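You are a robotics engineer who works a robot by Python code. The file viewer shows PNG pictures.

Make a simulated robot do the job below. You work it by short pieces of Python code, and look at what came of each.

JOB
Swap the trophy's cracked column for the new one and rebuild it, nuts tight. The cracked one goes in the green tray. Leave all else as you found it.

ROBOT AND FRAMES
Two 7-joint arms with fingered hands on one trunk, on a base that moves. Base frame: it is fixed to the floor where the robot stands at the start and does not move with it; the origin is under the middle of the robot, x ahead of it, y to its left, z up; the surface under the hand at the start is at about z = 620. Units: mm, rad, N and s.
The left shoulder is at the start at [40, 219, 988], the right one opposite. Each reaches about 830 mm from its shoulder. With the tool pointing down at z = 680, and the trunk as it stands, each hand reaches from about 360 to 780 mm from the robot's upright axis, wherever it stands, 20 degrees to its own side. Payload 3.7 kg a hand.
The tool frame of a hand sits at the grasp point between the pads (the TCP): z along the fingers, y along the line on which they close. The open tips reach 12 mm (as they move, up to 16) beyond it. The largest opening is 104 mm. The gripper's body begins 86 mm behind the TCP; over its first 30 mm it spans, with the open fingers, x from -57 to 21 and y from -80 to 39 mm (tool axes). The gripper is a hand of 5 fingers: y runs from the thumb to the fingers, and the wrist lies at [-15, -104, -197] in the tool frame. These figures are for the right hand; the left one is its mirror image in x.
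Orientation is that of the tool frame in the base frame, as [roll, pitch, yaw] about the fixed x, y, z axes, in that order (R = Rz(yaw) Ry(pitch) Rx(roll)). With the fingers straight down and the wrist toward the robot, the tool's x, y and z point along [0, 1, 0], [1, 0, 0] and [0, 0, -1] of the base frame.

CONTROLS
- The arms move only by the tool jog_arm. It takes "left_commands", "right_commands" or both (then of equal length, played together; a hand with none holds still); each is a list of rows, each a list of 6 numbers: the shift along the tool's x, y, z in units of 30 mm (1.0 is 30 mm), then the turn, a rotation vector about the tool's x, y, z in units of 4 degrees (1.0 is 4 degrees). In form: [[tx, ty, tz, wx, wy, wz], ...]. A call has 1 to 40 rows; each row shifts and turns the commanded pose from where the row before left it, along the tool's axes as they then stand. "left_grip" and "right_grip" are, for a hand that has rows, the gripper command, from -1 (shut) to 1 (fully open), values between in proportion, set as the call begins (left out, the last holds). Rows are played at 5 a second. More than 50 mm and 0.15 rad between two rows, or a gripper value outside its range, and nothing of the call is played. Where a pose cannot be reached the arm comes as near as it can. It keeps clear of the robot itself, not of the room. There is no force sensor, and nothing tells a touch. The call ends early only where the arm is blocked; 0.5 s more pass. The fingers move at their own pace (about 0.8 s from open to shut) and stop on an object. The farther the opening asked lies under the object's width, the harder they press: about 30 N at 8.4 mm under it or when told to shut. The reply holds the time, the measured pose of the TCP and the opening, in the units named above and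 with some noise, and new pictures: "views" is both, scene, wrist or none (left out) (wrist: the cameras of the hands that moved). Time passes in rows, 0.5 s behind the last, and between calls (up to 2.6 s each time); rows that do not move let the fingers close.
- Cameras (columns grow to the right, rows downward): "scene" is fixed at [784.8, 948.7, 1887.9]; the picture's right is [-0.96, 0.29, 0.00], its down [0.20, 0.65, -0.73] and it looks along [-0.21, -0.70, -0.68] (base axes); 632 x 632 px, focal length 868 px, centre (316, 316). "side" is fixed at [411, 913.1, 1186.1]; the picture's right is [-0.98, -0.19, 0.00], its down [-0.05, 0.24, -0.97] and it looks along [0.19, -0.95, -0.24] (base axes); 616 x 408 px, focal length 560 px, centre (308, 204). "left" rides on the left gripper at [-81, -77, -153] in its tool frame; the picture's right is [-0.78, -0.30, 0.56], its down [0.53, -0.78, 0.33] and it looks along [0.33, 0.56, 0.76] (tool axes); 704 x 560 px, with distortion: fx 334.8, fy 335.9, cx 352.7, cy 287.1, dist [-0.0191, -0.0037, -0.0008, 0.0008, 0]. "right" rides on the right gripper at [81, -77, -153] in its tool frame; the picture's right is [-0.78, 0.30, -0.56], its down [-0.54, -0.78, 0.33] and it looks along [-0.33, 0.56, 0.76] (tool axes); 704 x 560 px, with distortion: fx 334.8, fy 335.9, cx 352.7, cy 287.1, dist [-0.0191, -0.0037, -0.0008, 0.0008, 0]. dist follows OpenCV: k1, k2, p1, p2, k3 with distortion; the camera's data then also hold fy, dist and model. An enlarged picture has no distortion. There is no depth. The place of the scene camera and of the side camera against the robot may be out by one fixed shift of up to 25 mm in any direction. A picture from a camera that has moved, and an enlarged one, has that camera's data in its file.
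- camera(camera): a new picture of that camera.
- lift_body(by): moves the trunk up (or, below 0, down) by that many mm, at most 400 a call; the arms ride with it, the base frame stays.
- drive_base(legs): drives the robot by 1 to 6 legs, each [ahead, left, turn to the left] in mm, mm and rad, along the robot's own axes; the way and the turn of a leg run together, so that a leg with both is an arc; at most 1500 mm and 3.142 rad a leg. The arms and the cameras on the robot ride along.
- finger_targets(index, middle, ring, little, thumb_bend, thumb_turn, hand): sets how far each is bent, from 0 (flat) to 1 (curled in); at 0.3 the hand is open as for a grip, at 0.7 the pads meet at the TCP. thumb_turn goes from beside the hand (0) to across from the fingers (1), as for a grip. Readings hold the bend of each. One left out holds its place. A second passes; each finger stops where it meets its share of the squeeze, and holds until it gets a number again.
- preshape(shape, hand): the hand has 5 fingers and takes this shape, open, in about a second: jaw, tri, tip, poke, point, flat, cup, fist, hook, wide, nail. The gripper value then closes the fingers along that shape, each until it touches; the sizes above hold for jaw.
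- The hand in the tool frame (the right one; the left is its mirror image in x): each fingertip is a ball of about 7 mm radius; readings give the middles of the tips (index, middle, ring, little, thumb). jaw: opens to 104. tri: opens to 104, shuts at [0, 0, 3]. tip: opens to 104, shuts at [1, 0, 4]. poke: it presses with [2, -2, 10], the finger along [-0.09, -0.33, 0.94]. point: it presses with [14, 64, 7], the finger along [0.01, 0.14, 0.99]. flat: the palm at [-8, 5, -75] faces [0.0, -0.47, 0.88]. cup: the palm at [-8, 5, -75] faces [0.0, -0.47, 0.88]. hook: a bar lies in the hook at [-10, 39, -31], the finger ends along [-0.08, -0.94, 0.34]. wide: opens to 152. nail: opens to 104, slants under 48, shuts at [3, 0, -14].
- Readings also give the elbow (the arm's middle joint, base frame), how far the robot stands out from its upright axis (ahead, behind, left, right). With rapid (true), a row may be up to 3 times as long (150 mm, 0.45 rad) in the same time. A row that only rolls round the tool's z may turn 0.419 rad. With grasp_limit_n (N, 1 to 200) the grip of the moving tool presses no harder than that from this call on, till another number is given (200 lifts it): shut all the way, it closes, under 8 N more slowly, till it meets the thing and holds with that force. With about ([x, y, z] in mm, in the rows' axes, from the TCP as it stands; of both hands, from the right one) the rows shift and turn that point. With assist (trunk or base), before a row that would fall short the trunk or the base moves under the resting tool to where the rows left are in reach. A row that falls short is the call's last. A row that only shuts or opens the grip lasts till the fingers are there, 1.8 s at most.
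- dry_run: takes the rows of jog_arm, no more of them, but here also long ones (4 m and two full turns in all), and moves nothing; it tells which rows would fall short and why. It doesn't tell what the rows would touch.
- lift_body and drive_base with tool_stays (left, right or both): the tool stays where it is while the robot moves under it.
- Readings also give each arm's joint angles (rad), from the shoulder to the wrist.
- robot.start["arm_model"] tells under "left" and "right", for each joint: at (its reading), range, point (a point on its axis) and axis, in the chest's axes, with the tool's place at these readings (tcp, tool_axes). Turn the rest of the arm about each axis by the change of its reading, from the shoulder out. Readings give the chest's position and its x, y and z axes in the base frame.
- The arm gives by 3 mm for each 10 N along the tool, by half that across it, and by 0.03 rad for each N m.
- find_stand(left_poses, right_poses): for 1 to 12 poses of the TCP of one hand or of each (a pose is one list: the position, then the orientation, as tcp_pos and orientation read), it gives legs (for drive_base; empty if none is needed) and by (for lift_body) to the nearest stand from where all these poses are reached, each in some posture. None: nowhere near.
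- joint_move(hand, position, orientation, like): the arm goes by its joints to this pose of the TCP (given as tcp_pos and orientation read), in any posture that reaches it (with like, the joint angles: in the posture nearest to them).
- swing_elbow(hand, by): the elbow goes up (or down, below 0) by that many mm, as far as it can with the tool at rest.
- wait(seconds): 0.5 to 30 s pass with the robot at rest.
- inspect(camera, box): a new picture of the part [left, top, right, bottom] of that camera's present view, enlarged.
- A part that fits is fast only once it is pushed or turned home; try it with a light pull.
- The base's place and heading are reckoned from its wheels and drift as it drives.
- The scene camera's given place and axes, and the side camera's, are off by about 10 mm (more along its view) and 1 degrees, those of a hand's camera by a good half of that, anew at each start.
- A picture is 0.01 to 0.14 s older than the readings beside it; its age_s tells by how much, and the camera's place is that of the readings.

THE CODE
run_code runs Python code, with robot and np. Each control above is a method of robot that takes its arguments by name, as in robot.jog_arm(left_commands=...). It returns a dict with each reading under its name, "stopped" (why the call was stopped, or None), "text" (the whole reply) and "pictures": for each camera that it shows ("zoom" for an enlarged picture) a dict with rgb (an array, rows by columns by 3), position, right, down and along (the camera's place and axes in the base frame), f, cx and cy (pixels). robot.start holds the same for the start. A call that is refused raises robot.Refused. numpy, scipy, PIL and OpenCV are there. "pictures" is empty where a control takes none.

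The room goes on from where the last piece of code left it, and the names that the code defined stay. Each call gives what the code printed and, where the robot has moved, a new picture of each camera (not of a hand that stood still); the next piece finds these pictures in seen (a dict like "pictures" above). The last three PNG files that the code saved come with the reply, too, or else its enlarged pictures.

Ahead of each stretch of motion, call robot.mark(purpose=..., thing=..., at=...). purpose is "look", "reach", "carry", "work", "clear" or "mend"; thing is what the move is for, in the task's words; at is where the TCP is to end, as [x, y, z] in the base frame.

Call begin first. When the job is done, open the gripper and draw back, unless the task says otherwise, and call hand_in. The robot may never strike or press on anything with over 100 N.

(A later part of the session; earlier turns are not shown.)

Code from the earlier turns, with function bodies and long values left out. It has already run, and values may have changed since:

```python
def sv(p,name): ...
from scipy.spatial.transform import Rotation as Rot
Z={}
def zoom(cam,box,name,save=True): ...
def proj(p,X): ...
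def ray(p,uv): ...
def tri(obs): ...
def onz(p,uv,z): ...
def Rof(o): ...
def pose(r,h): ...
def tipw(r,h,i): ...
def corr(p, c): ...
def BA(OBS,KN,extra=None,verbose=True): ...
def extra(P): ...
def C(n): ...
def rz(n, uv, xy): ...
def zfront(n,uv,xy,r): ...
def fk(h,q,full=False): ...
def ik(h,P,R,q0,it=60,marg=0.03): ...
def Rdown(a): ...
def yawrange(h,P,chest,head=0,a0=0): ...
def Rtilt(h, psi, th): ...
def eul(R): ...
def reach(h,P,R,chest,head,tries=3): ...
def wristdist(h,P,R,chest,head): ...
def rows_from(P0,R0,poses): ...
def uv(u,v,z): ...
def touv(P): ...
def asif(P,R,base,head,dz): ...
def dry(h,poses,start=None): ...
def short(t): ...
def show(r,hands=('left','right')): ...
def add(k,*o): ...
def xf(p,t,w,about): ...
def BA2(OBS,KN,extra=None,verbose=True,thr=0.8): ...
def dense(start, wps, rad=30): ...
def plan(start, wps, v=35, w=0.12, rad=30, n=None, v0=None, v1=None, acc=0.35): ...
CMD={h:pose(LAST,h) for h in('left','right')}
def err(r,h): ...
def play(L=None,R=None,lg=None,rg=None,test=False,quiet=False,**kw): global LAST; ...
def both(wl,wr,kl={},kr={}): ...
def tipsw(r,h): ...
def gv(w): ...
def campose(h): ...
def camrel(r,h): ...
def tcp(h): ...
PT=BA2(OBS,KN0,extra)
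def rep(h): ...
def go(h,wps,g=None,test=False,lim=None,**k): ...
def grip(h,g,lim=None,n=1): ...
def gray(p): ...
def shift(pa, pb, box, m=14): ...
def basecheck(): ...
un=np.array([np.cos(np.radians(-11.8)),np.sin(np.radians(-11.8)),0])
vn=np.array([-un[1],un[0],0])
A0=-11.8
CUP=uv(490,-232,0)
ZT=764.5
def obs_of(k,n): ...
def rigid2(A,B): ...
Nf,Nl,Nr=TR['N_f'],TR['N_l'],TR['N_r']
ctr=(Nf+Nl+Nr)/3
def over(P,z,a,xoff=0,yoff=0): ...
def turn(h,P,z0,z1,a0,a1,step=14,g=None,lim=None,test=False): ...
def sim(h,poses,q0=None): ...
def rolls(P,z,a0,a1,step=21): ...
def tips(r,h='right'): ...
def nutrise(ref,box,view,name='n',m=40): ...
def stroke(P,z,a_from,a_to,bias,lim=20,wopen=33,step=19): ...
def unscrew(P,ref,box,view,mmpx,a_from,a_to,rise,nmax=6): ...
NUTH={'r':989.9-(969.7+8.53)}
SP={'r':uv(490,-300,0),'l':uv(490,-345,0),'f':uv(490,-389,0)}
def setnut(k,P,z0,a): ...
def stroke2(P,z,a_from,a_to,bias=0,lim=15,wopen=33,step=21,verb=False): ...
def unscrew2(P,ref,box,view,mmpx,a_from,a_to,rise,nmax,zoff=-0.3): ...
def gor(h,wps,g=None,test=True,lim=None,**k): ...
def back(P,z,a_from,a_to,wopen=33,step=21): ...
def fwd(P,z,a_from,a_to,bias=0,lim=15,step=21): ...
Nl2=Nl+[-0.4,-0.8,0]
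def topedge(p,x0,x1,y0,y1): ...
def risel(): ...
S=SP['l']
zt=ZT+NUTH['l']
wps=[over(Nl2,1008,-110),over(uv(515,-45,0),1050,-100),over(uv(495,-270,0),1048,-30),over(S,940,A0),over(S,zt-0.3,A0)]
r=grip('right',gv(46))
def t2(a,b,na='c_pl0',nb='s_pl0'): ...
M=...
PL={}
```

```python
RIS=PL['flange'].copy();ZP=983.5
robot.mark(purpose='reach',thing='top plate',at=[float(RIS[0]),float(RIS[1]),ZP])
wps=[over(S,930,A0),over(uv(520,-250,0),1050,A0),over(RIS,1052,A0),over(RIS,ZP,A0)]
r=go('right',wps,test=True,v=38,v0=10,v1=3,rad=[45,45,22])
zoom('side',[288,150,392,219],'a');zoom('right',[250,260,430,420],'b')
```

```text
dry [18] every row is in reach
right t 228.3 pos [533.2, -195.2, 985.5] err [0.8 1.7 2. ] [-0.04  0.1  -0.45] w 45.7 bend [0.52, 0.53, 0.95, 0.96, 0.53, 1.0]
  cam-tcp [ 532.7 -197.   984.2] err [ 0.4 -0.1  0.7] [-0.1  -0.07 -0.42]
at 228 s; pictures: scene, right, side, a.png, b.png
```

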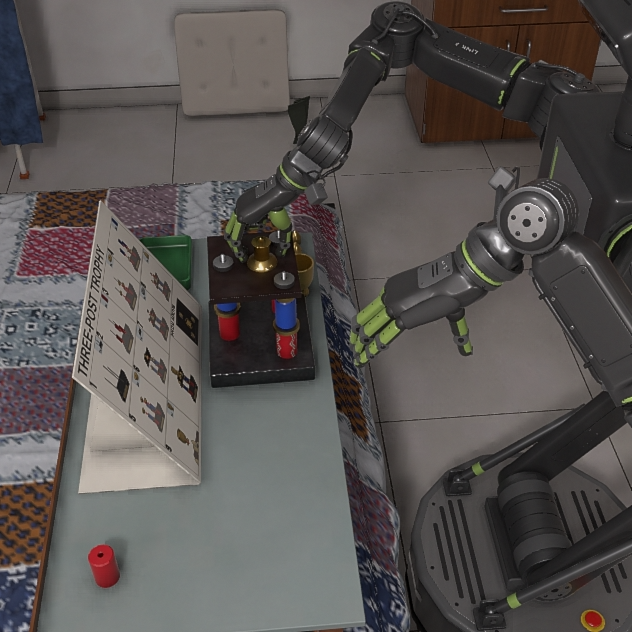

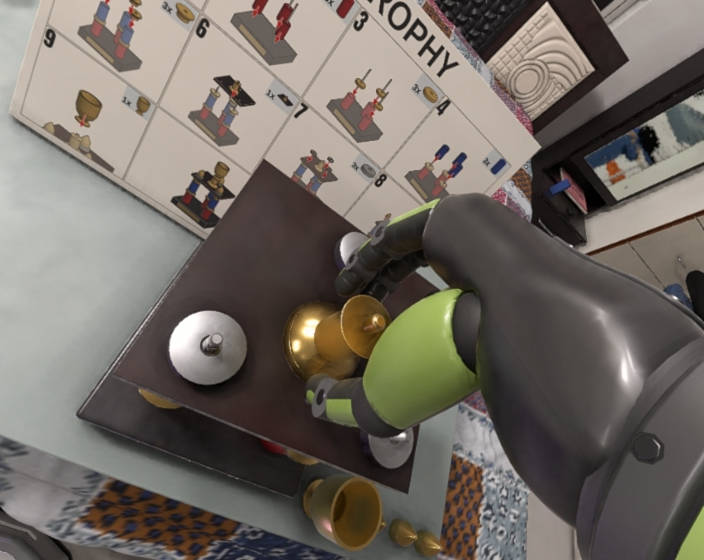

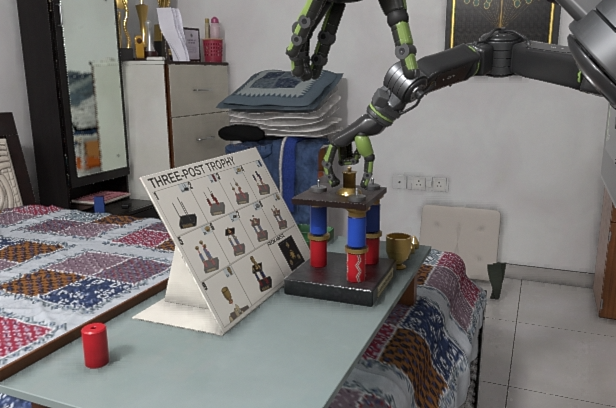

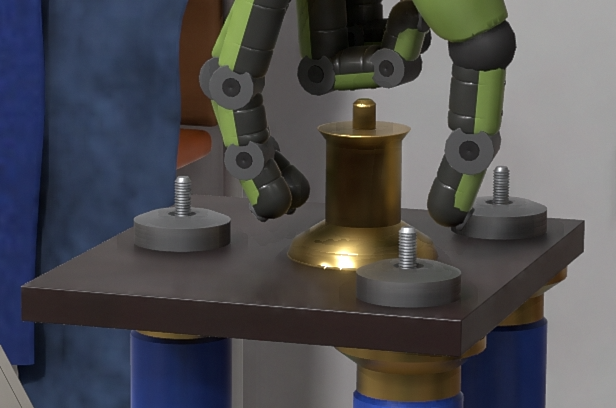

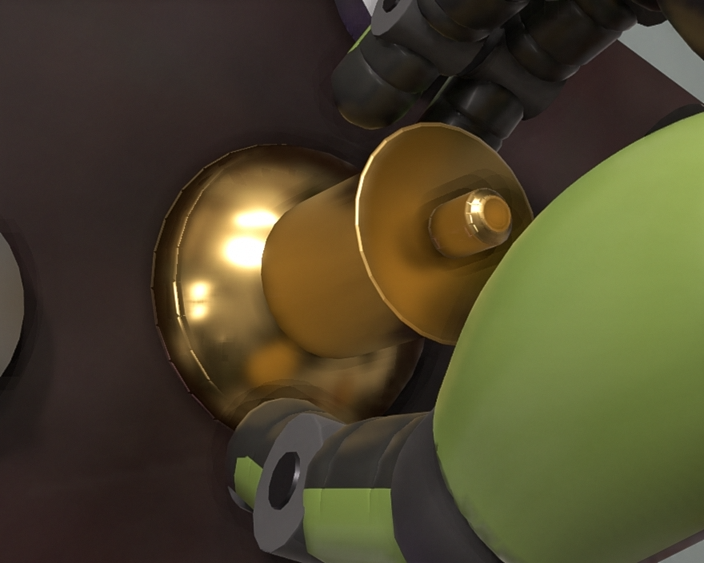

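```python
VP=[288,150,392,219];VC=[200,205,308,313]
def platecheck(m=60):
    ps=zoom('side',VP,'a');pc=zoom('scene',VC,'b')
    for k,bs,bc in(('fl',(10,275,50,326),(45,540,80,590)),('nl',(440,308,480,358),(565,498,600,548)),('w_f',(128,208,236,256),(72,335,150,395)),('w_l',(352,262,465,310),(428,430,558,495))):
        s=shift(Z['s_pl0'],ps,bs,m);c=shift(Z['c_pl0'],pc,bc,m);a,b=M[k]
        X,e=t2((a[0]+c[0],a[1]+c[1]),(b[0]+s[0],b[1]+s[1]));print('  ',k,np.round(X-PL[k],1),e,s[2],c[2])
r=grip('right',-1,lim=22)
platecheck()
robot.mark(purpose='carry',thing='top plate',at=[float(x) for x in uv(594,-305,799)])
r=go('right',[over(RIS,ZP+9,A0)],v=4,v0=3,v1=3);print(tips(r))
platecheck()
```

```text
right t 230.2 pos [533.4, -195.1, 985.9] err [1.  1.8 2.4] [-0.09 -0.13 -0.39] w 16.6 bend [0.65, 0.65, 0.99, 0.99, 0.62, 1.0]
  cam-tcp [ 533.8 -197.2  986.3] err [ 1.4 -0.3  2.8] [-0.17 -0.17 -0.32]
  tips [[7.3, 12.9, 4.4], [-9.3, 14.1, 2.9], [0.1, -16.4, 3.7]]
   fl [-0.3 -0.2  0.3] [0.2 0.2] 0.97 0.96
   nl [-0.3  0.   0.3] [0.4 0.4] 0.88 0.9
   w_f [-0.4 -0.2  0.2] [0.2 0.2] 0.96 0.98
   w_l [-0.2 -0.1  0.1] [0.2 0.2] 0.94 0.99
right t 231.3 pos [532.2, -196.9, 993.0] err [-0.2  0.   0.5] [-0.09  0.11 -0.39] w 14.8 bend [0.65, 0.64, 1.0, 1.0, 0.63, 1.0]
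  cam-tcp [ 533.3 -197.   991.8] err [ 0.9 -0.1 -0.7] [-0.01  0.   -0.41]
[[9.9, 13.9, 4.1], [-8.7, 15.3, 3.8], [0.9, -14.8, 1.3]]
   fl [-0.6  3.8  3.2] [1.6 1.6] 0.9 0.9
   nl [ 0.8 20.1 15.3] [2.2 2.2] 0.65 0.35
   w_f [-0.  -1.7  2.6] [0.3 0.3] 0.82 0.97
   w_l [ 0.  -1.1  9.5] [0.7 0.7] 0.8 0.92
at 231 s; pictures: scene, right, side, a.png, b.png
```

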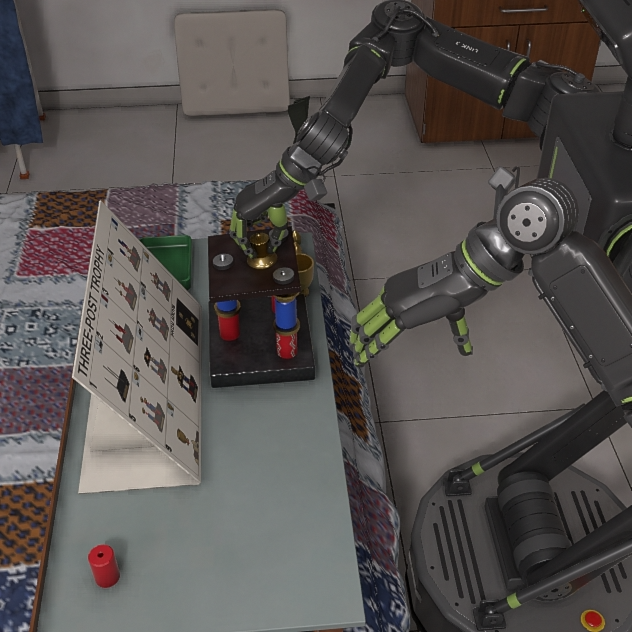

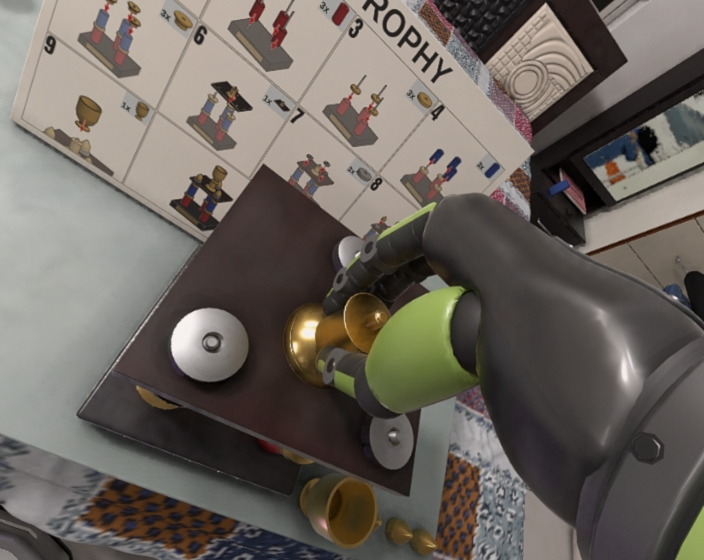

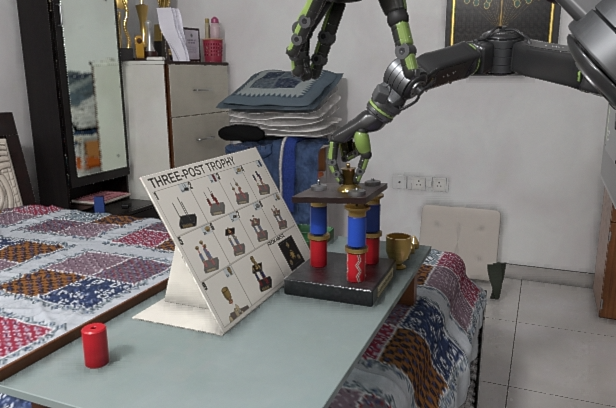

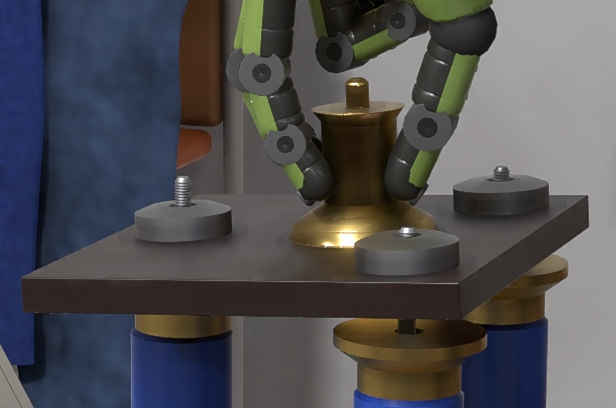

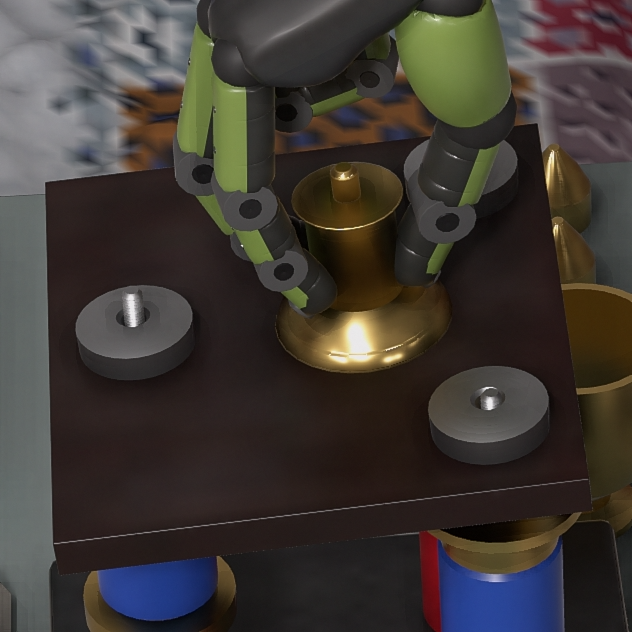

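```python
def rotabout(ps,rv_deg,pivot,shift=(0,0,0)):
    Q=Rot.from_rotvec(np.radians(rv_deg)).as_matrix();return (np.array(pivot)+Q@(ps[0]-np.array(pivot))+np.array(shift),Q@ps[1])
tgt=rotabout(CMD['right'],-4.2*vn-1.2*un,[RIS[0],RIS[1],963],(0,0,3))
r=go('right',[tgt],v=3,w=0.03,v0=2,v1=2);print(tips(r))
platecheck()
```

```text
right t 232.4 pos [529.5, -195.8, 994.8] err [-0.9  0.1 -0.6] [ 0.08 -0.15 -0.12] w 14.8 bend [0.65, 0.64, 1.0, 1.0, 0.63, 1.0]
  cam-tcp [ 531.  -195.   995.1] err [ 0.6  0.8 -0.3] [ 0.05 -0.14 -0.25]
[[9.5, 13.1, 4.4], [-9.5, 15.3, 4.0], [0.1, -15.5, 2.0]]
   fl [ 0.  19.2 13.2] [5.2 5.2] 0.93 0.76
   nl [ 0.6 18.8 13.9] [2. 2.] 0.71 0.39
   w_f [-0.8 -1.5 11.1] [0.2 0.2] 0.89 0.98
   w_l [-0.4  0.2 10.8] [0.3 0.3] 0.89 0.98
at 232 s; pictures: scene, right, side, a.png, b.png
```

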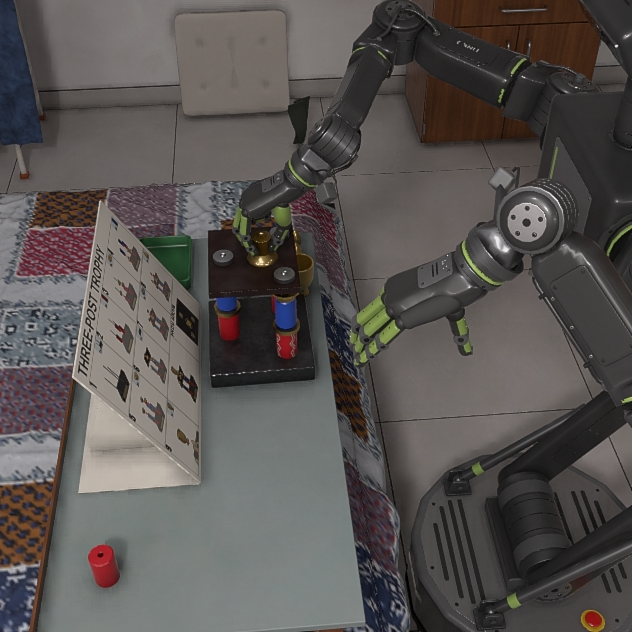

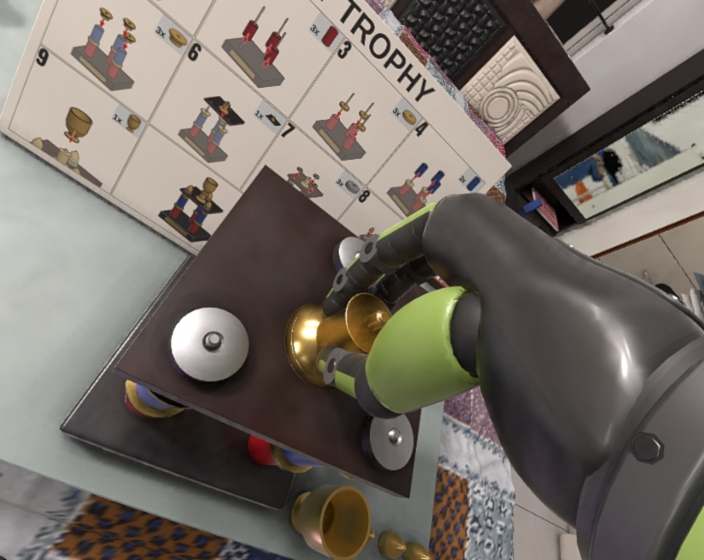

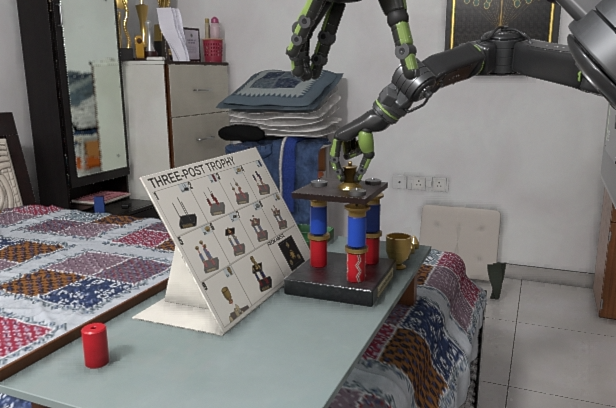

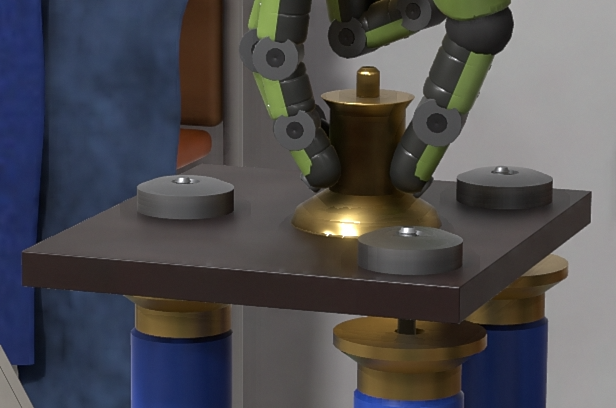

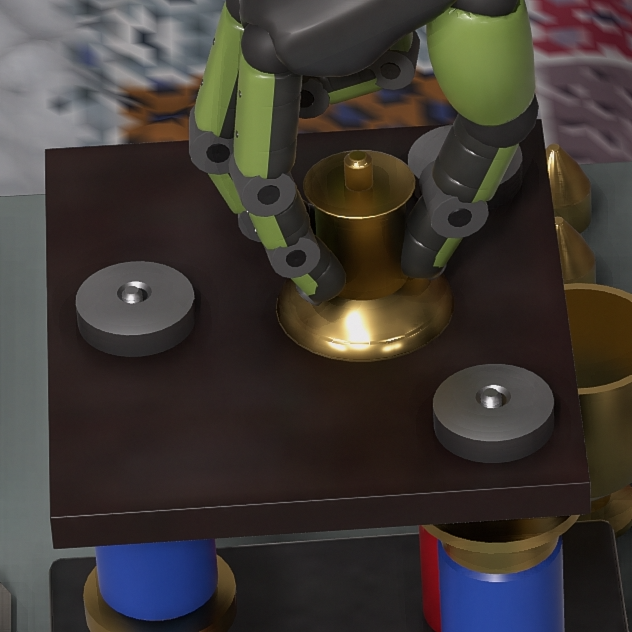

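```python
zoom('right',[100,150,450,500],'h_plate0',save=False)
RPL=CMD['right'][1];P0=CMD['right'][0].copy();PLATE_UP=(P0.copy(),RPL)
PS=uv(594,-305,0);dxy=P0-np.array([RIS[0],RIS[1],P0[2]])
def pl(P,z): return (np.array([P[0],P[1],z])+dxy,RPL)
r=go('right',[pl(RIS,P0[2]+30)],v=8,v0=4,v1=6)
zoom('side',VP,'a');zoom('right',[100,150,450,500],'b')
```

```text
right t 233.8 pos [530.9, -194.8, 1025.4] err [ 0.5  1.1 -0. ] [ 0.1  -0.04 -0.23] w 14.7 bend [0.65, 0.64, 1.0, 1.0, 0.63, 1.0]
  cam-tcp [ 531.6 -195.6 1025.4] err [1.2 0.2 0. ] [ 0.12  0.03 -0.38]
at 234 s; pictures: scene, right, side, a.png, b.png
```

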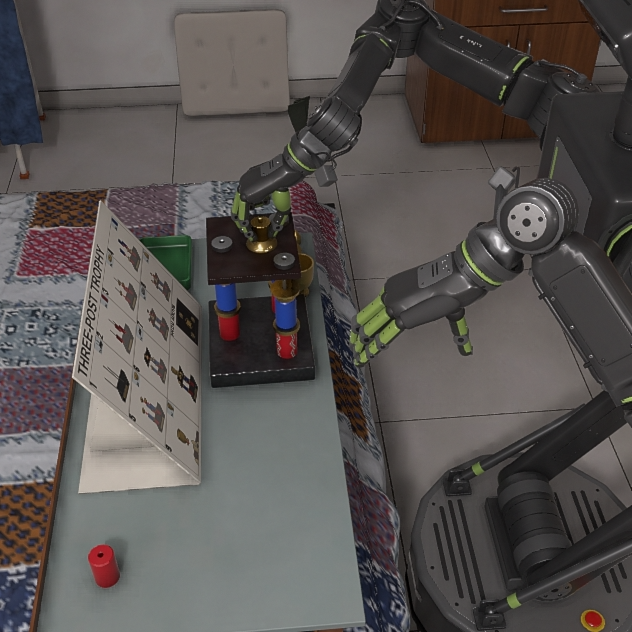

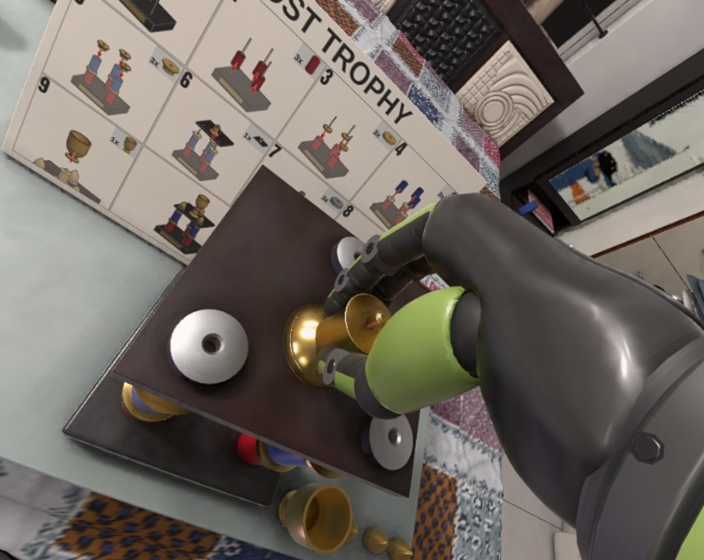

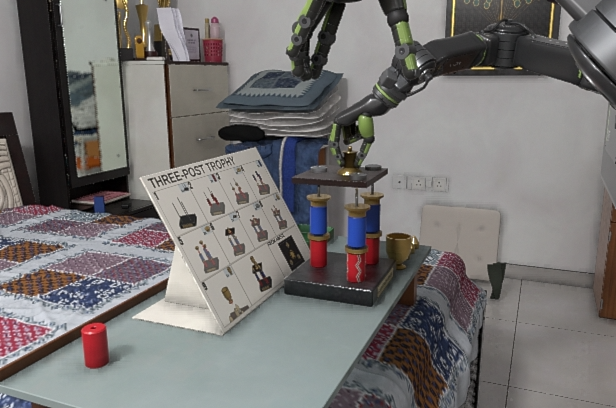

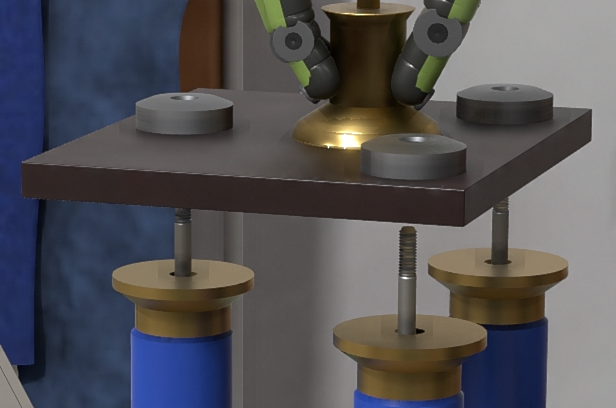

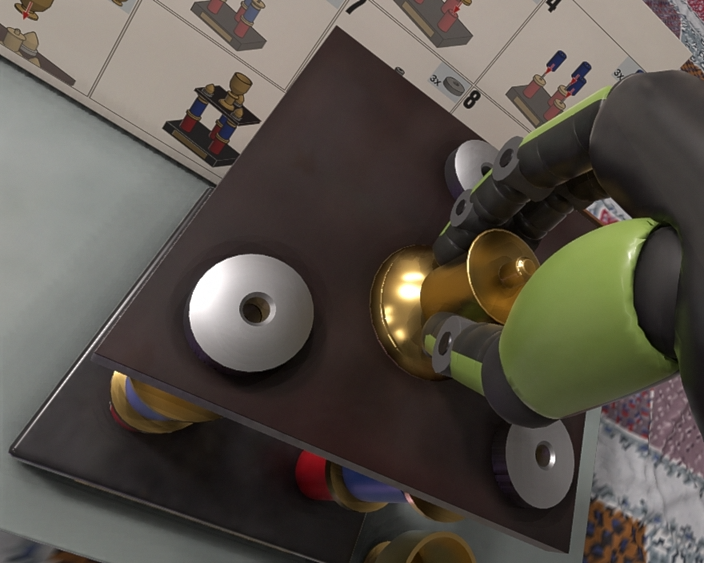

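```python
Z['s_pl_up']=Z['a'];Z['h_plate1']=Z['b'];zoom('scene',[200,195,308,303],'c_pl_up',save=False)
wps=[pl(RIS,1045),pl(PS,1040),pl(PS,812)]
r=go('right',wps,test=True,v=26,v0=6,v1=5,rad=[18,35],acc=0.25);print(tips(r))
zoom('right',[100,150,450,500],'b');zoom('side',[290,190,440,290],'a')
```

```text
dry [21] every row is in reach
right t 239.0 pos [516.5, -419.6, 812.2] err [-0.6 -0.6  0.2] [ 0.22 -0.06 -0.23] w 14.8 bend [0.67, 0.65, 1.0, 1.0, 0.63, 1.0]
  cam-tcp [ 516.3 -419.9  812.5] err [-0.8 -0.9  0.5] [ 0.07  0.02 -0.15]
[[9.4, 11.7, 3.1], [-10.1, 13.8, 4.6], [-0.3, -16.3, 2.3]]
at 239 s; pictures: scene, right, side, b.png, a.png
```

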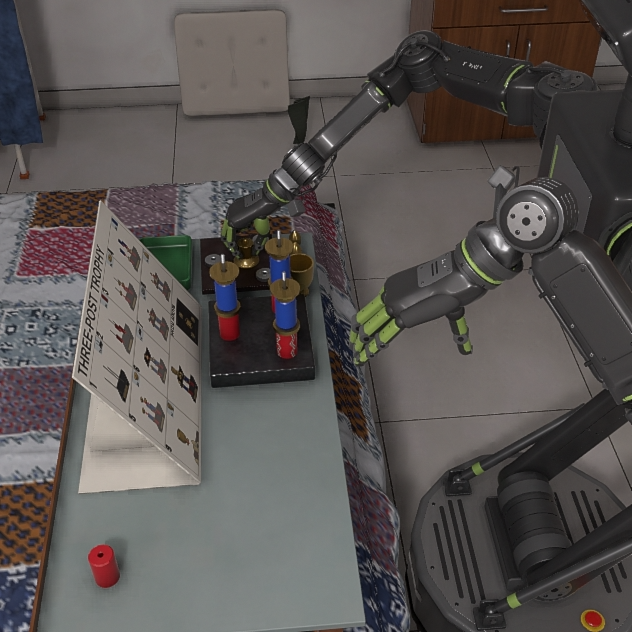

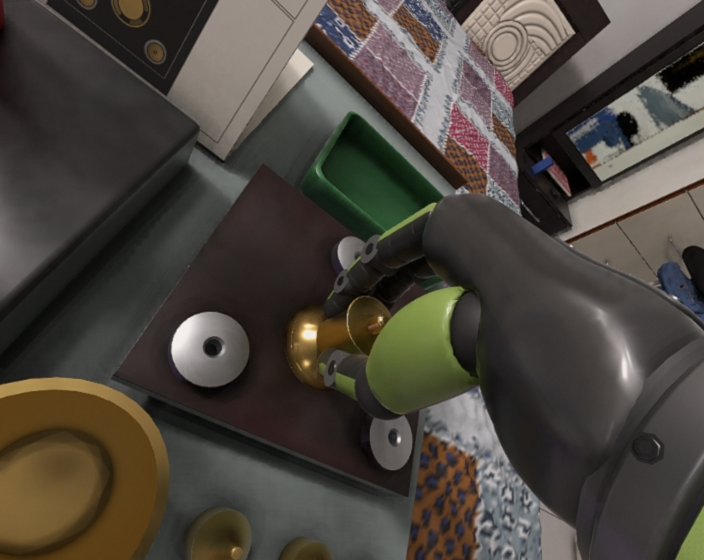

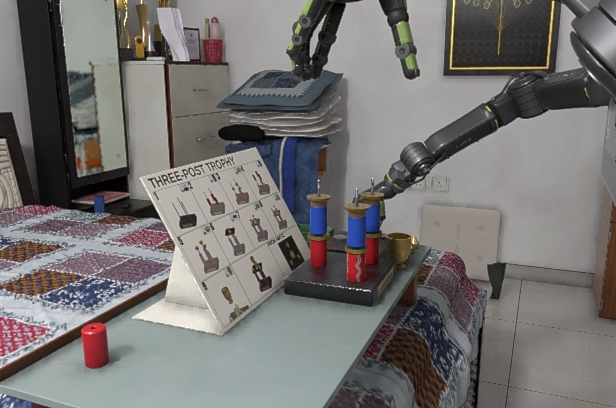

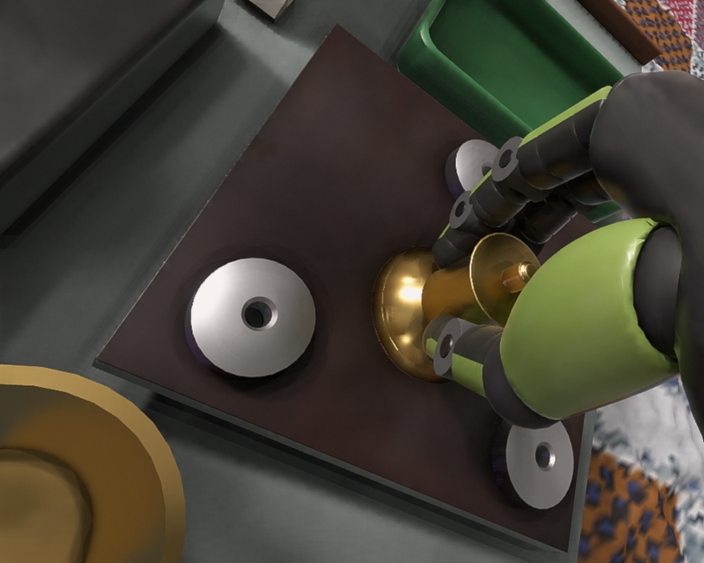

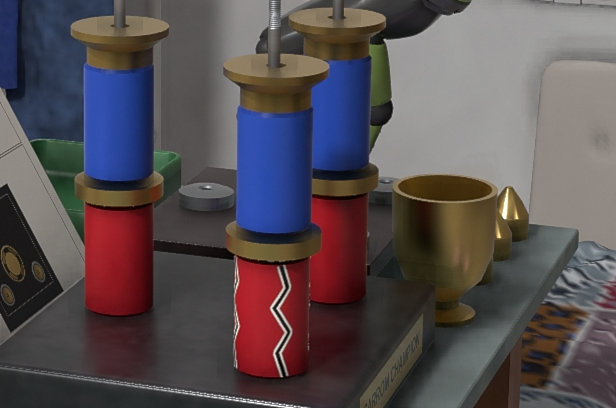

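```python
r=go('right',[pl(PS,798)],v=5,v0=4,v1=2);print(tips(r))
zoom('right',[100,150,450,500],'h_plate2',save=False)
robot.mark(purpose='clear',thing='top plate',at=[float(PS[0]),float(PS[1]),880])
r=grip('right',gv(48))
zoom('right',[100,150,450,500],'h_plate3');zoom('scene',[195,225,300,310],'c_plate3')
zoom('side',[290,170,400,300],'s_posts')
```

```text
right t 240.3 pos [516.1, -418.8, 799.3] err [-1.   0.2  1.3] [ 0.1  -0.04 -0.23] w 14.3 bend [0.67, 0.64, 1.0, 1.0, 0.63, 1.0]
  cam-tcp [ 516.1 -419.8  798.8] err [-1.  -0.8  0.8] [ 0.05 -0.06 -0.28]
[[9.4, 11.7, 3.1], [-8.1, 15.2, 4.0], [-0.9, -16.3, 3.0]]
right t 241.8 pos [516.0, -418.5, 799.0] err [-1.1  0.5  1. ] [ 0.08 -0.15 -0.23] w 48.1 bend [0.51, 0.51, 0.96, 0.97, 0.51, 1.0]
  cam-tcp [ 515.9 -419.6  798.5] err [-1.2 -0.6  0.5] [ 0.08 -0.11 -0.25]
  tips [[8.8, 30.9, 4.1], [-9.8, 31.2, 3.6], [-0.1, -31.7, 2.3]]
at 242 s; pictures: scene, right, side, h_plate3.png, c_plate3.png, s_posts.png
```

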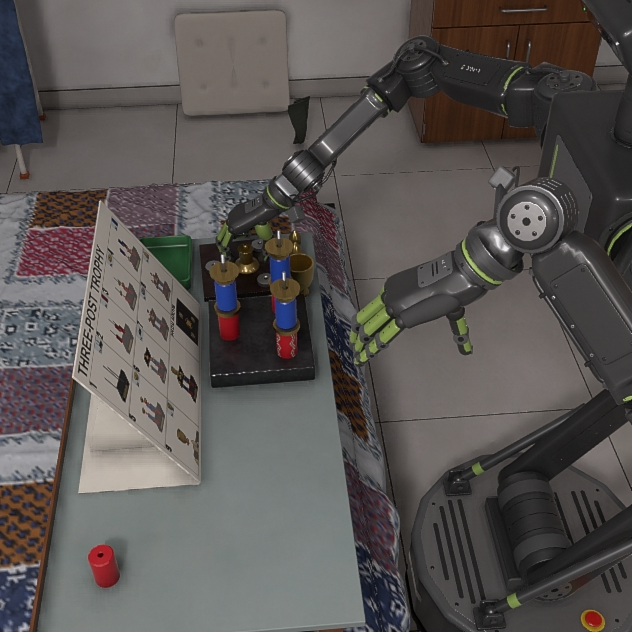

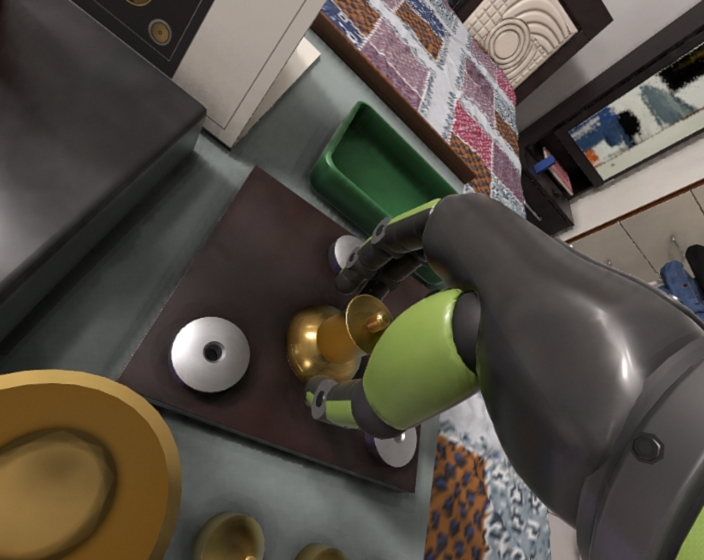

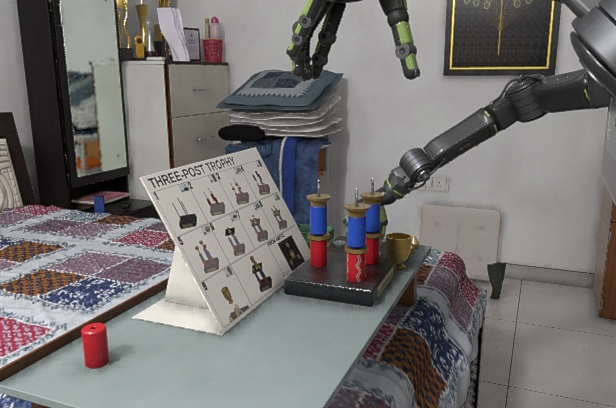

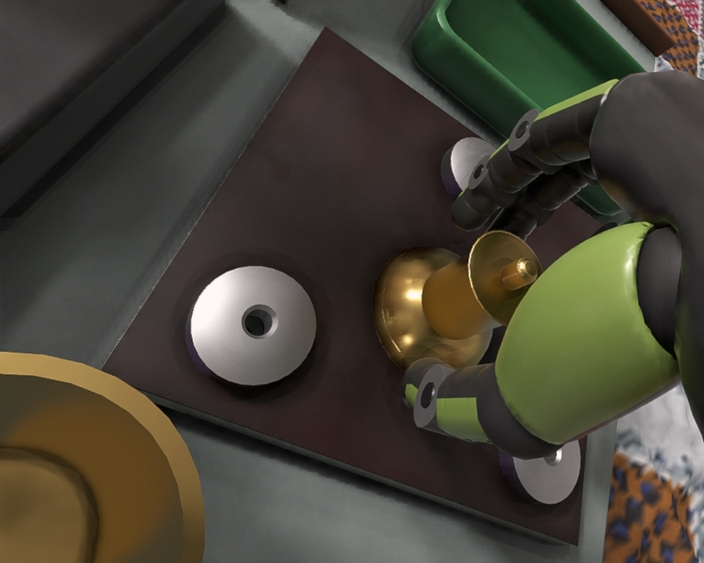

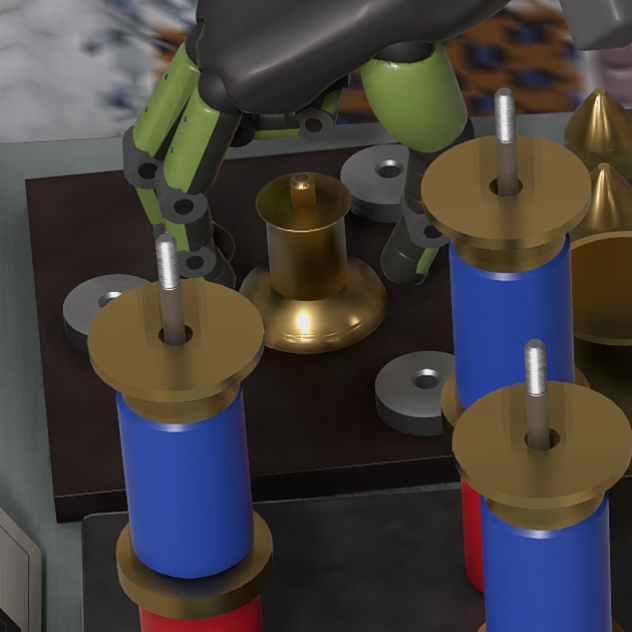

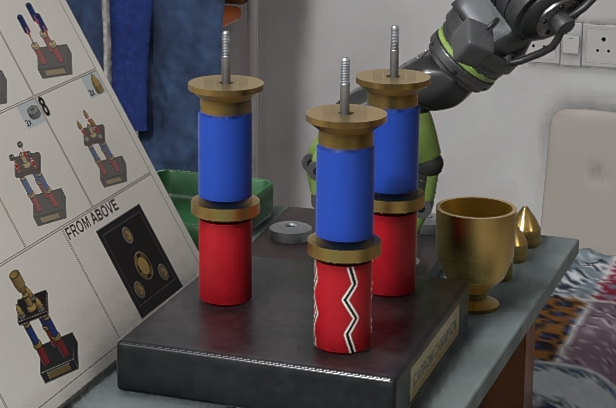

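```python
ROD=(PL['rod_l']+Nl)/2;ROD[2]=984.4;print(ROD)
for nm,a,b in(('blue top',(317,150),(373,150)),('blue bot',(317,232),(373,232)),('ring',(307,246),(381,246)),('red',(314,300),(372,300)),('cap',(305,112),(387,112))):
    print(nm,rz('s_posts',a,ROD),rz('s_posts',b,ROD))
def tilt(h,P,zg,psi,th,G=(0,0,3.5)):
    R=Rtilt(h,psi,th);return (np.array([P[0],P[1],zg])-R@np.array(G,float),R)
def fdir(psi): return np.array([np.cos(np.radians(psi)),np.sin(np.radians(psi)),0])
PB,TB=10,35
robot.mark(purpose='reach',thing='blue column with its cap',at=[float(ROD[0]),float(ROD[1]),912])
wpsB=[pl(PS,900),over(uv(560,-270,0),1010,-30),tilt('right',ROD-fdir(PB)*35+[0,-25,0],1035,PB+8,TB-4),tilt('right',ROD-fdir(PB)*6,975,PB,TB),tilt('right',ROD,910,PB,TB)]
ps=plan(CMD['right'],wpsB,v=36,w=0.145,v0=10,v1=4,rad=[40,40,30,20]);play(R=ps,test=True)
play(R=ps+[tilt('right',ROD,1040,PB,TB),tilt('right',uv(470,-250,0),1100,PB+20,TB)],test=True)
for P,R in ps: print(touv(P),np.round(np.degrees(Rot.from_matrix(R).as_euler('xyz'))))
```

```text
[ 510.78860398 -134.80028362  984.4       ]
blue top (16.5, 926.3) (17.8, 926.9)
blue bot (16.0, 873.6) (18.7, 874.3)
ring (22.1, 864.4) (23.8, 865.4)
red (17.4, 829.0) (18.8, 829.9)
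cap (24.1, 950.3) (25.9, 951.0)
dry [19] every row is in reach
dry [21] every row is in reach
[ 591.8 -304.4  813.2] [176.   1.  78.]
[ 591.8 -304.4  839.8] [176.   1.  78.]
[ 591.5 -304.   873.9] [176.   1.  78.]
[ 587.9 -300.1  907.7] [176.   1.  76.]
[ 580.3 -291.9  940. ] [177.   1.  72.]
[ 571.1 -282.   971.5] [178.   0.  66.]
[ 561.  -266.   999.6] [179.  -1.  60.]
[ 550.4 -238.  1014.1] [178.  -5.  54.]
[ 541.  -206.9 1018.7] [178.  -9.  48.]
[ 531.6 -175.7 1022.9] [177. -14.  41.]
[ 522.3 -144.6 1027.2] [177. -19.  35.]
[ 512.9 -113.4 1031.5] [178. -24.  29.]
[ 504.2  -82.2 1034.4] [179. -29.  22.]
[ 505.9  -54.4 1018. ] [180. -32.  15.]
[515.8 -37.7 989.8] [180. -34.  12.]
[521.6 -29.9 960. ] [180. -35.  10.]
[523.7 -29.  936.3] [180. -35.  10.]
[525.  -28.5 920.6] [180. -35.  10.]
[525.7 -28.2 912.9] [180. -35.  10.]
at 242 s; pictures: scene, side
```

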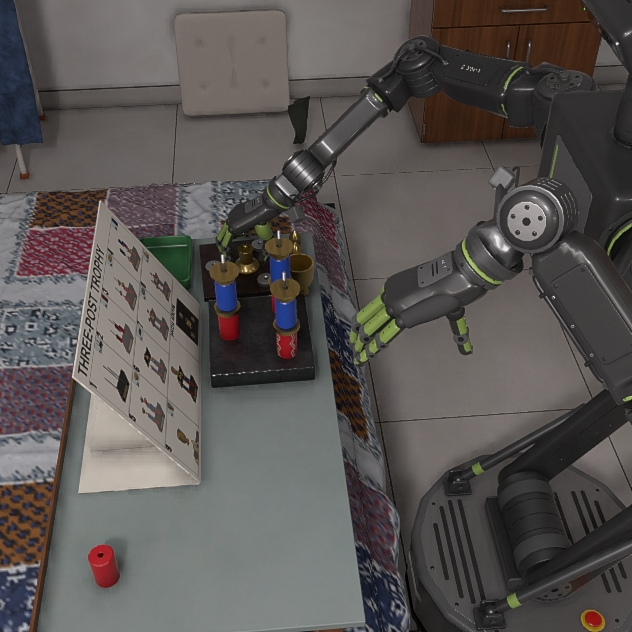

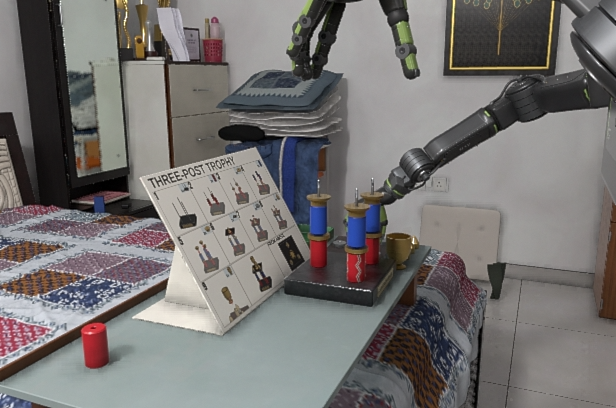

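```python
def handpts(h,w):
    t=w/2+7;k=np.clip((w-26)/78,0,1);S=[]
    def seg(a,b,r0,r1=None,tag='f'):
        a,b=np.array(a,float),np.array(b,float);n=max(2,int(np.linalg.norm(b-a)/5)+1)
        for s in np.linspace(0,1,n):S.append(list(a+(b-a)*s)+[r0+((r1 or r0)-r0)*s,tag=='tip'])
    for x,xm,dz in((9,14,0),(-9,-8,-3)):
        tip=(x,t-1,3.5);dip=(x,35+23*k,-7-7*k+dz*.3);pip=(x,48+4*k,-34-5*k+dz);mcp=(xm,38,-82+dz)
        seg(tip,dip,7.5,8,'tip');seg(dip,pip,8,9);seg(pip,mcp,9,10)
    seg((0,-t,3),(0,-28-25*k,-18),7.5,9,'tip');seg((0,-28-25*k,-18),(2,-40-4*k,-52),9,12);seg((2,-40-4*k,-52),(5,-30,-98),14,18)
    for x,zz in((-27,-33),(-42,-40)):
        seg((x,33,-82),(x,32,zz),9);seg((x,32,zz),(x,6,zz-1),8.5);seg((x,6,zz-1),(x+2,-8,zz-19),8)
    for x in(6,-17,-40):seg((x,28,-92),(x*0.6-6,-50,-122),17,24)
    seg((-15,-55,-130),(-15,-104,-197),38,45)
    c=np.array([81,-77,-153.])-np.array([-.33,.56,.76])*14;S.append(list(c)+[27,0]);seg(c,(10,-95,-170),11)
    S=np.array(S,float)
    if h=='left':S[:,0]*=-1
    return S
def sd_cyl(Q,c,r,z0,z1):
    d=np.stack([np.linalg.norm(Q[:,:2]-np.array(c)[:2],axis=1)-r,np.maximum(z0-Q[:,2],Q[:,2]-z1)],1)
    return np.minimum(d.max(1),0)+np.linalg.norm(np.maximum(d,0),axis=1)
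def sd_box(Q,u0,u1,v0,v1,z0,z1):
    q=np.stack([Q@un,Q@vn,Q[:,2]],1);d=np.maximum(np.array([u0,v0,z0])-q,q-np.array([u1,v1,z1]))
    return np.minimum(d.max(1),0)+np.linalg.norm(np.maximum(d,0),axis=1)
def sd_sheet(Q):
    e=np.array([149,260.]);L=np.linalg.norm(e);e/=L;q=np.stack([Q@un-682,Q[:,2]-768],1);s=q@e;n=q@np.array([e[1],-e[0]])
    d=np.stack([np.maximum(-s,s-L),np.maximum(-n,n-6),np.maximum(-198-Q@vn,Q@vn-222)],1)
    return np.minimum(d.max(1),0)+np.linalg.norm(np.maximum(d,0),axis=1)
def post(c): return lambda Q:np.min([sd_cyl(Q,c,3,800,985),sd_cyl(Q,c,25,938,950),sd_cyl(Q,c,18,800,940),sd_cyl(Q,c,23,861,870)],0)
OB={'table':lambda Q:sd_box(Q,449,900,-420,470,740,ZT),'base':lambda Q:sd_box(Q,483,666,-184,15,760,801.5),'sheet':sd_sheet,
 'post_f':post(Nf),'post_r':post(Nr),'post_l':post(ROD),'cup':lambda Q:sd_cyl(Q,CUP,30,760,841),
 'nuts':lambda Q:np.min([sd_cyl(Q,SP[k],13,760,799) for k in SP],0),
 'plate':lambda Q:np.min([sd_box(Q,534,686,-391,-219,760,785),sd_cyl(Q,PS,16,760,831)],0),
 'tray':lambda Q:np.maximum(sd_box(Q,699,811,-397,-246,760,797),-sd_box(Q,706,804,-390,-253,768,900)),
 'new':lambda Q:sd_cyl(Q,PT['new'],18,760,825)}
def clear(h,ps,w,held=None,arm=True,skip=(),thr=40):
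    S=handpts(h,w);out={}
    if held is not None:S=np.concatenate([S,held])
    seq=[CMD[h]]+list(ps);D=[]
    for a,b in zip(seq,seq[1:]):
        D+=[((a[0]+b[0])/2,a[1]@Rot.from_rotvec(Rot.from_matrix(a[1].T@b[1]).as_rotvec()/2).as_matrix()),b]
    sm=sim(h,ps) if arm else None
    for i,(P,R) in enumerate(D):
        Q=S[:,:3]@R.T+P;rr=S[:,3]
        if arm and i%2:
            pts=sm[i//2][2];A=np.concatenate([np.linspace(pts[1],pts[3],8),np.linspace(pts[3],pts[5],8)]);Q=np.concatenate([Q,A]);rr=np.concatenate([rr,np.full(16,55.)])
        for k,f in OB.items():
            if k in skip:continue
            d=f(Q)-rr;j=d.argmin()
            if d[j]<out.get(k,(1e9,))[0]:out[k]=(round(float(d[j]),1),i/2,'arm' if j>=len(S) else tuple(int(x) for x in S[j,:3]))
    print('clearance',{k:v for k,v in out.items() if v[0]<thr})
wpsB=[pl(PS,900),over(uv(560,-270,0),1020,-30),tilt('right',ROD-fdir(PB)*30+[0,-20,0],1045,PB+6,TB-3),tilt('right',ROD-fdir(PB)*5,985,PB,TB),tilt('right',ROD,910,PB,TB)]
ps=plan(CMD['right'],wpsB,v=36,w=0.145,v0=10,v1=4,rad=[40,40,30,20]);clear('right',ps,68)
```

```text
clearance {'table': (28.0, 0.0, (0, -41, 3)), 'post_r': (22.9, 17.5, (-9, 50, -39)), 'post_l': (7.9, 16.5, (9, 40, 3)), 'plate': (5.3, 0.0, (-27, 6, -34))}
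at 242 s; pictures: none, as the robot has not moved
```

```python
play(R=ps,test=True);r=play(R=ps,rg=gv(68));rep('right');print(r['right_joint angles'])
VS=[300,165,420,290]
zoom('side',VS,'a');zoom('right',[230,220,440,420],'b');zoom('scene',[245,250,330,345],'c')
```

```text
dry [19] every row is in reach
right t 246.7 pos [508.7, -135.3, 913.9] err [-0.1 -0.2  1. ] [ 0.05  0.17 -0.21] w 66.2 bend [0.44, 0.44, 0.95, 0.96, 0.46, 0.99]
  cam-tcp [ 509.7 -135.9  913.3] err [ 0.9 -0.7  0.5] [-0.06  0.21 -0.31]
[1.614, 0.328, -2.012, 1.925, -2.375, 1.684, -0.024]
at 247 s; pictures: scene, right, side, a.png, b.png, c.png
```

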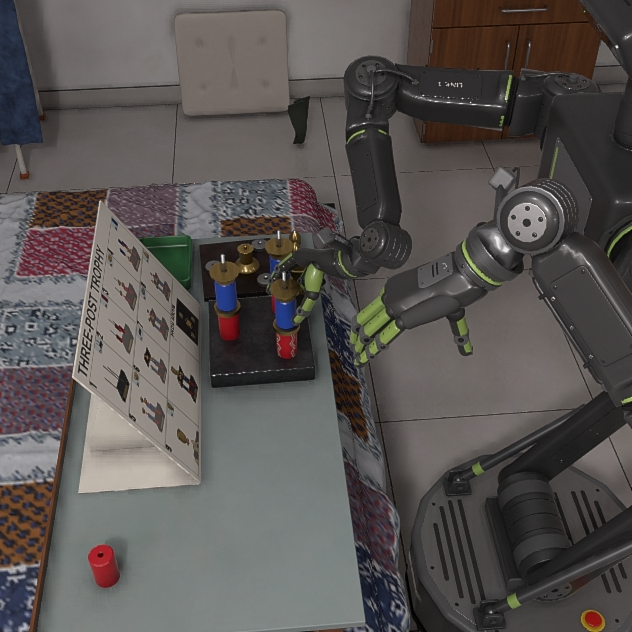

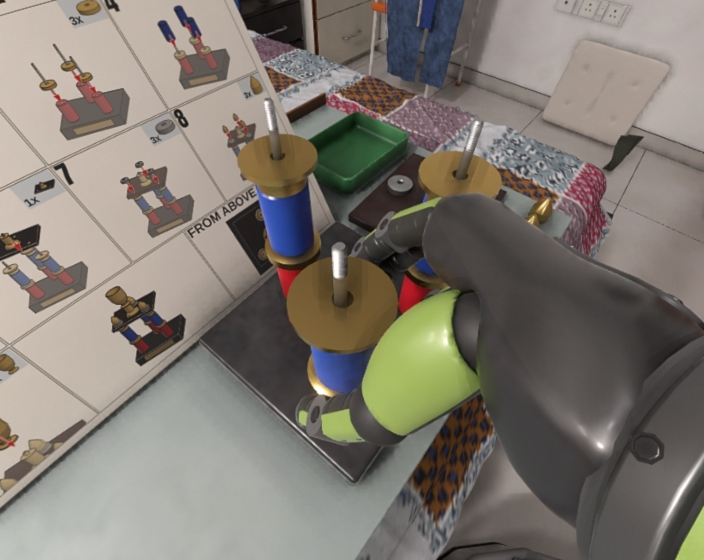

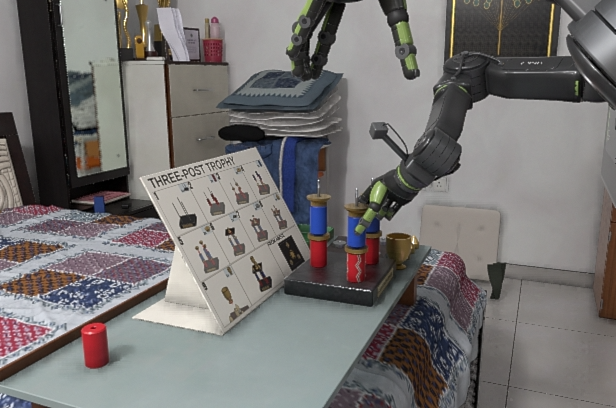

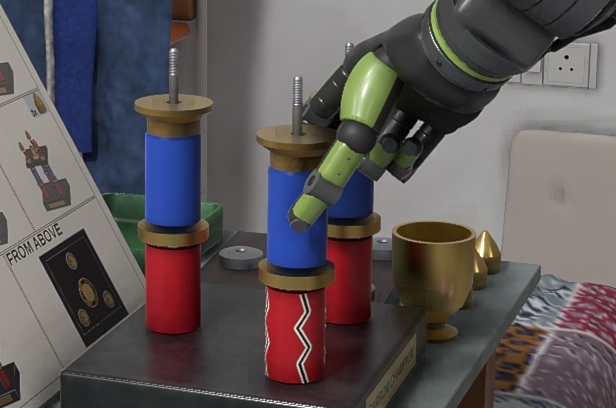

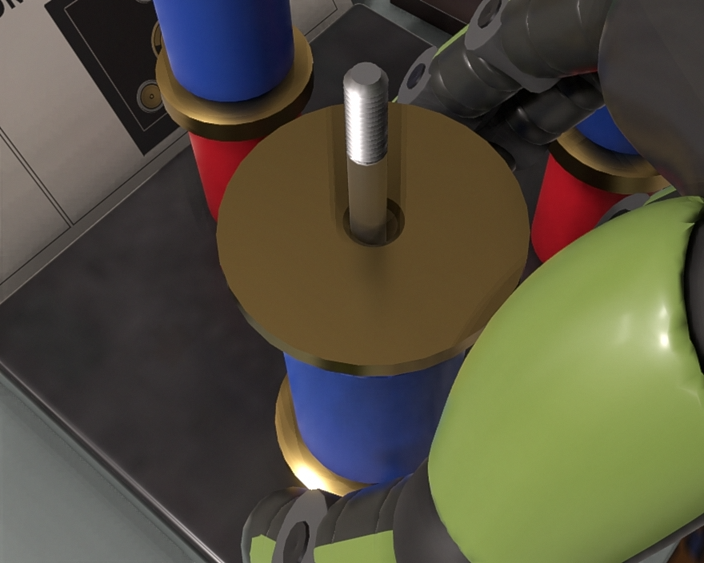

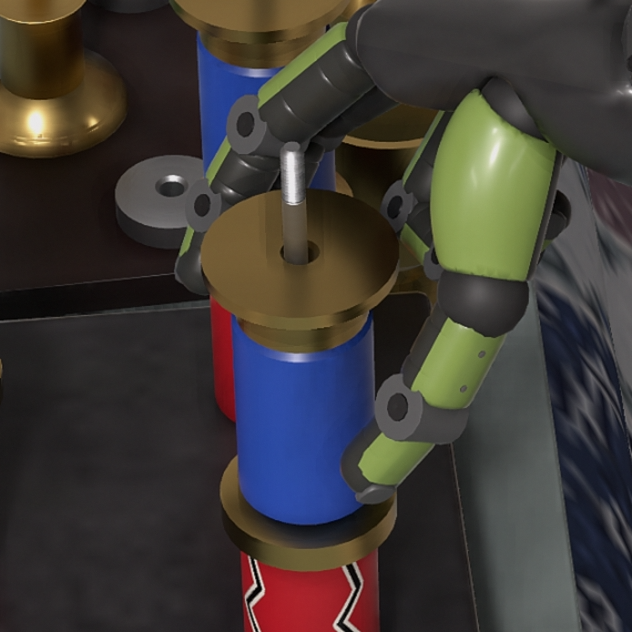

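```python
Z['s_b0']=Z['a'];Z['h_b0']=Z['b'];Z['c_b0']=Z['c']
r=grip('right',-1,lim=12)
zoom('right',[230,220,440,420],'h_b1',save=False)
robot.mark(purpose='carry',thing='blue column with its cap',at=[float(x) for x in uv(470,-250,1100)])
r=go('right',[tilt('right',ROD,935,PB,TB)],v=8,v0=4,v1=5);print(tips(r))
zoom('side',[320,165,400,255],'a');zoom('right',[230,220,440,420],'b');zoom('scene',[245,240,330,335],'c')
```

```text
right t 248.6 pos [508.8, -135.4, 913.9] err [-0.  -0.3  1. ] [ 0.03  0.29 -0.21] w 30.4 bend [0.6, 0.59, 0.96, 0.97, 0.57, 1.0]
  cam-tcp [ 509.9 -135.9  913.3] err [ 1.1 -0.7  0.4] [-0.06  0.23 -0.31]
  tips [[7.7, 21.0, 4.0], [-9.1, 21.7, 4.0], [0.1, -24.1, 2.2]]
right t 249.9 pos [508.7, -134.9, 939.6] err [-0.1  0.2  1.7] [-0.01  0.17 -0.19] w 28.7 bend [0.6, 0.59, 1.0, 1.0, 0.58, 1.0]
  cam-tcp [ 508.6 -135.3  938.4] err [-0.2 -0.2  0.5] [-0.12  0.21 -0.27]
[[9.3, 19.9, 4.4], [-9.1, 21.7, 4.0], [0.1, -24.1, 2.2]]
at 250 s; pictures: scene, right, side, a.png, b.png, c.png
```

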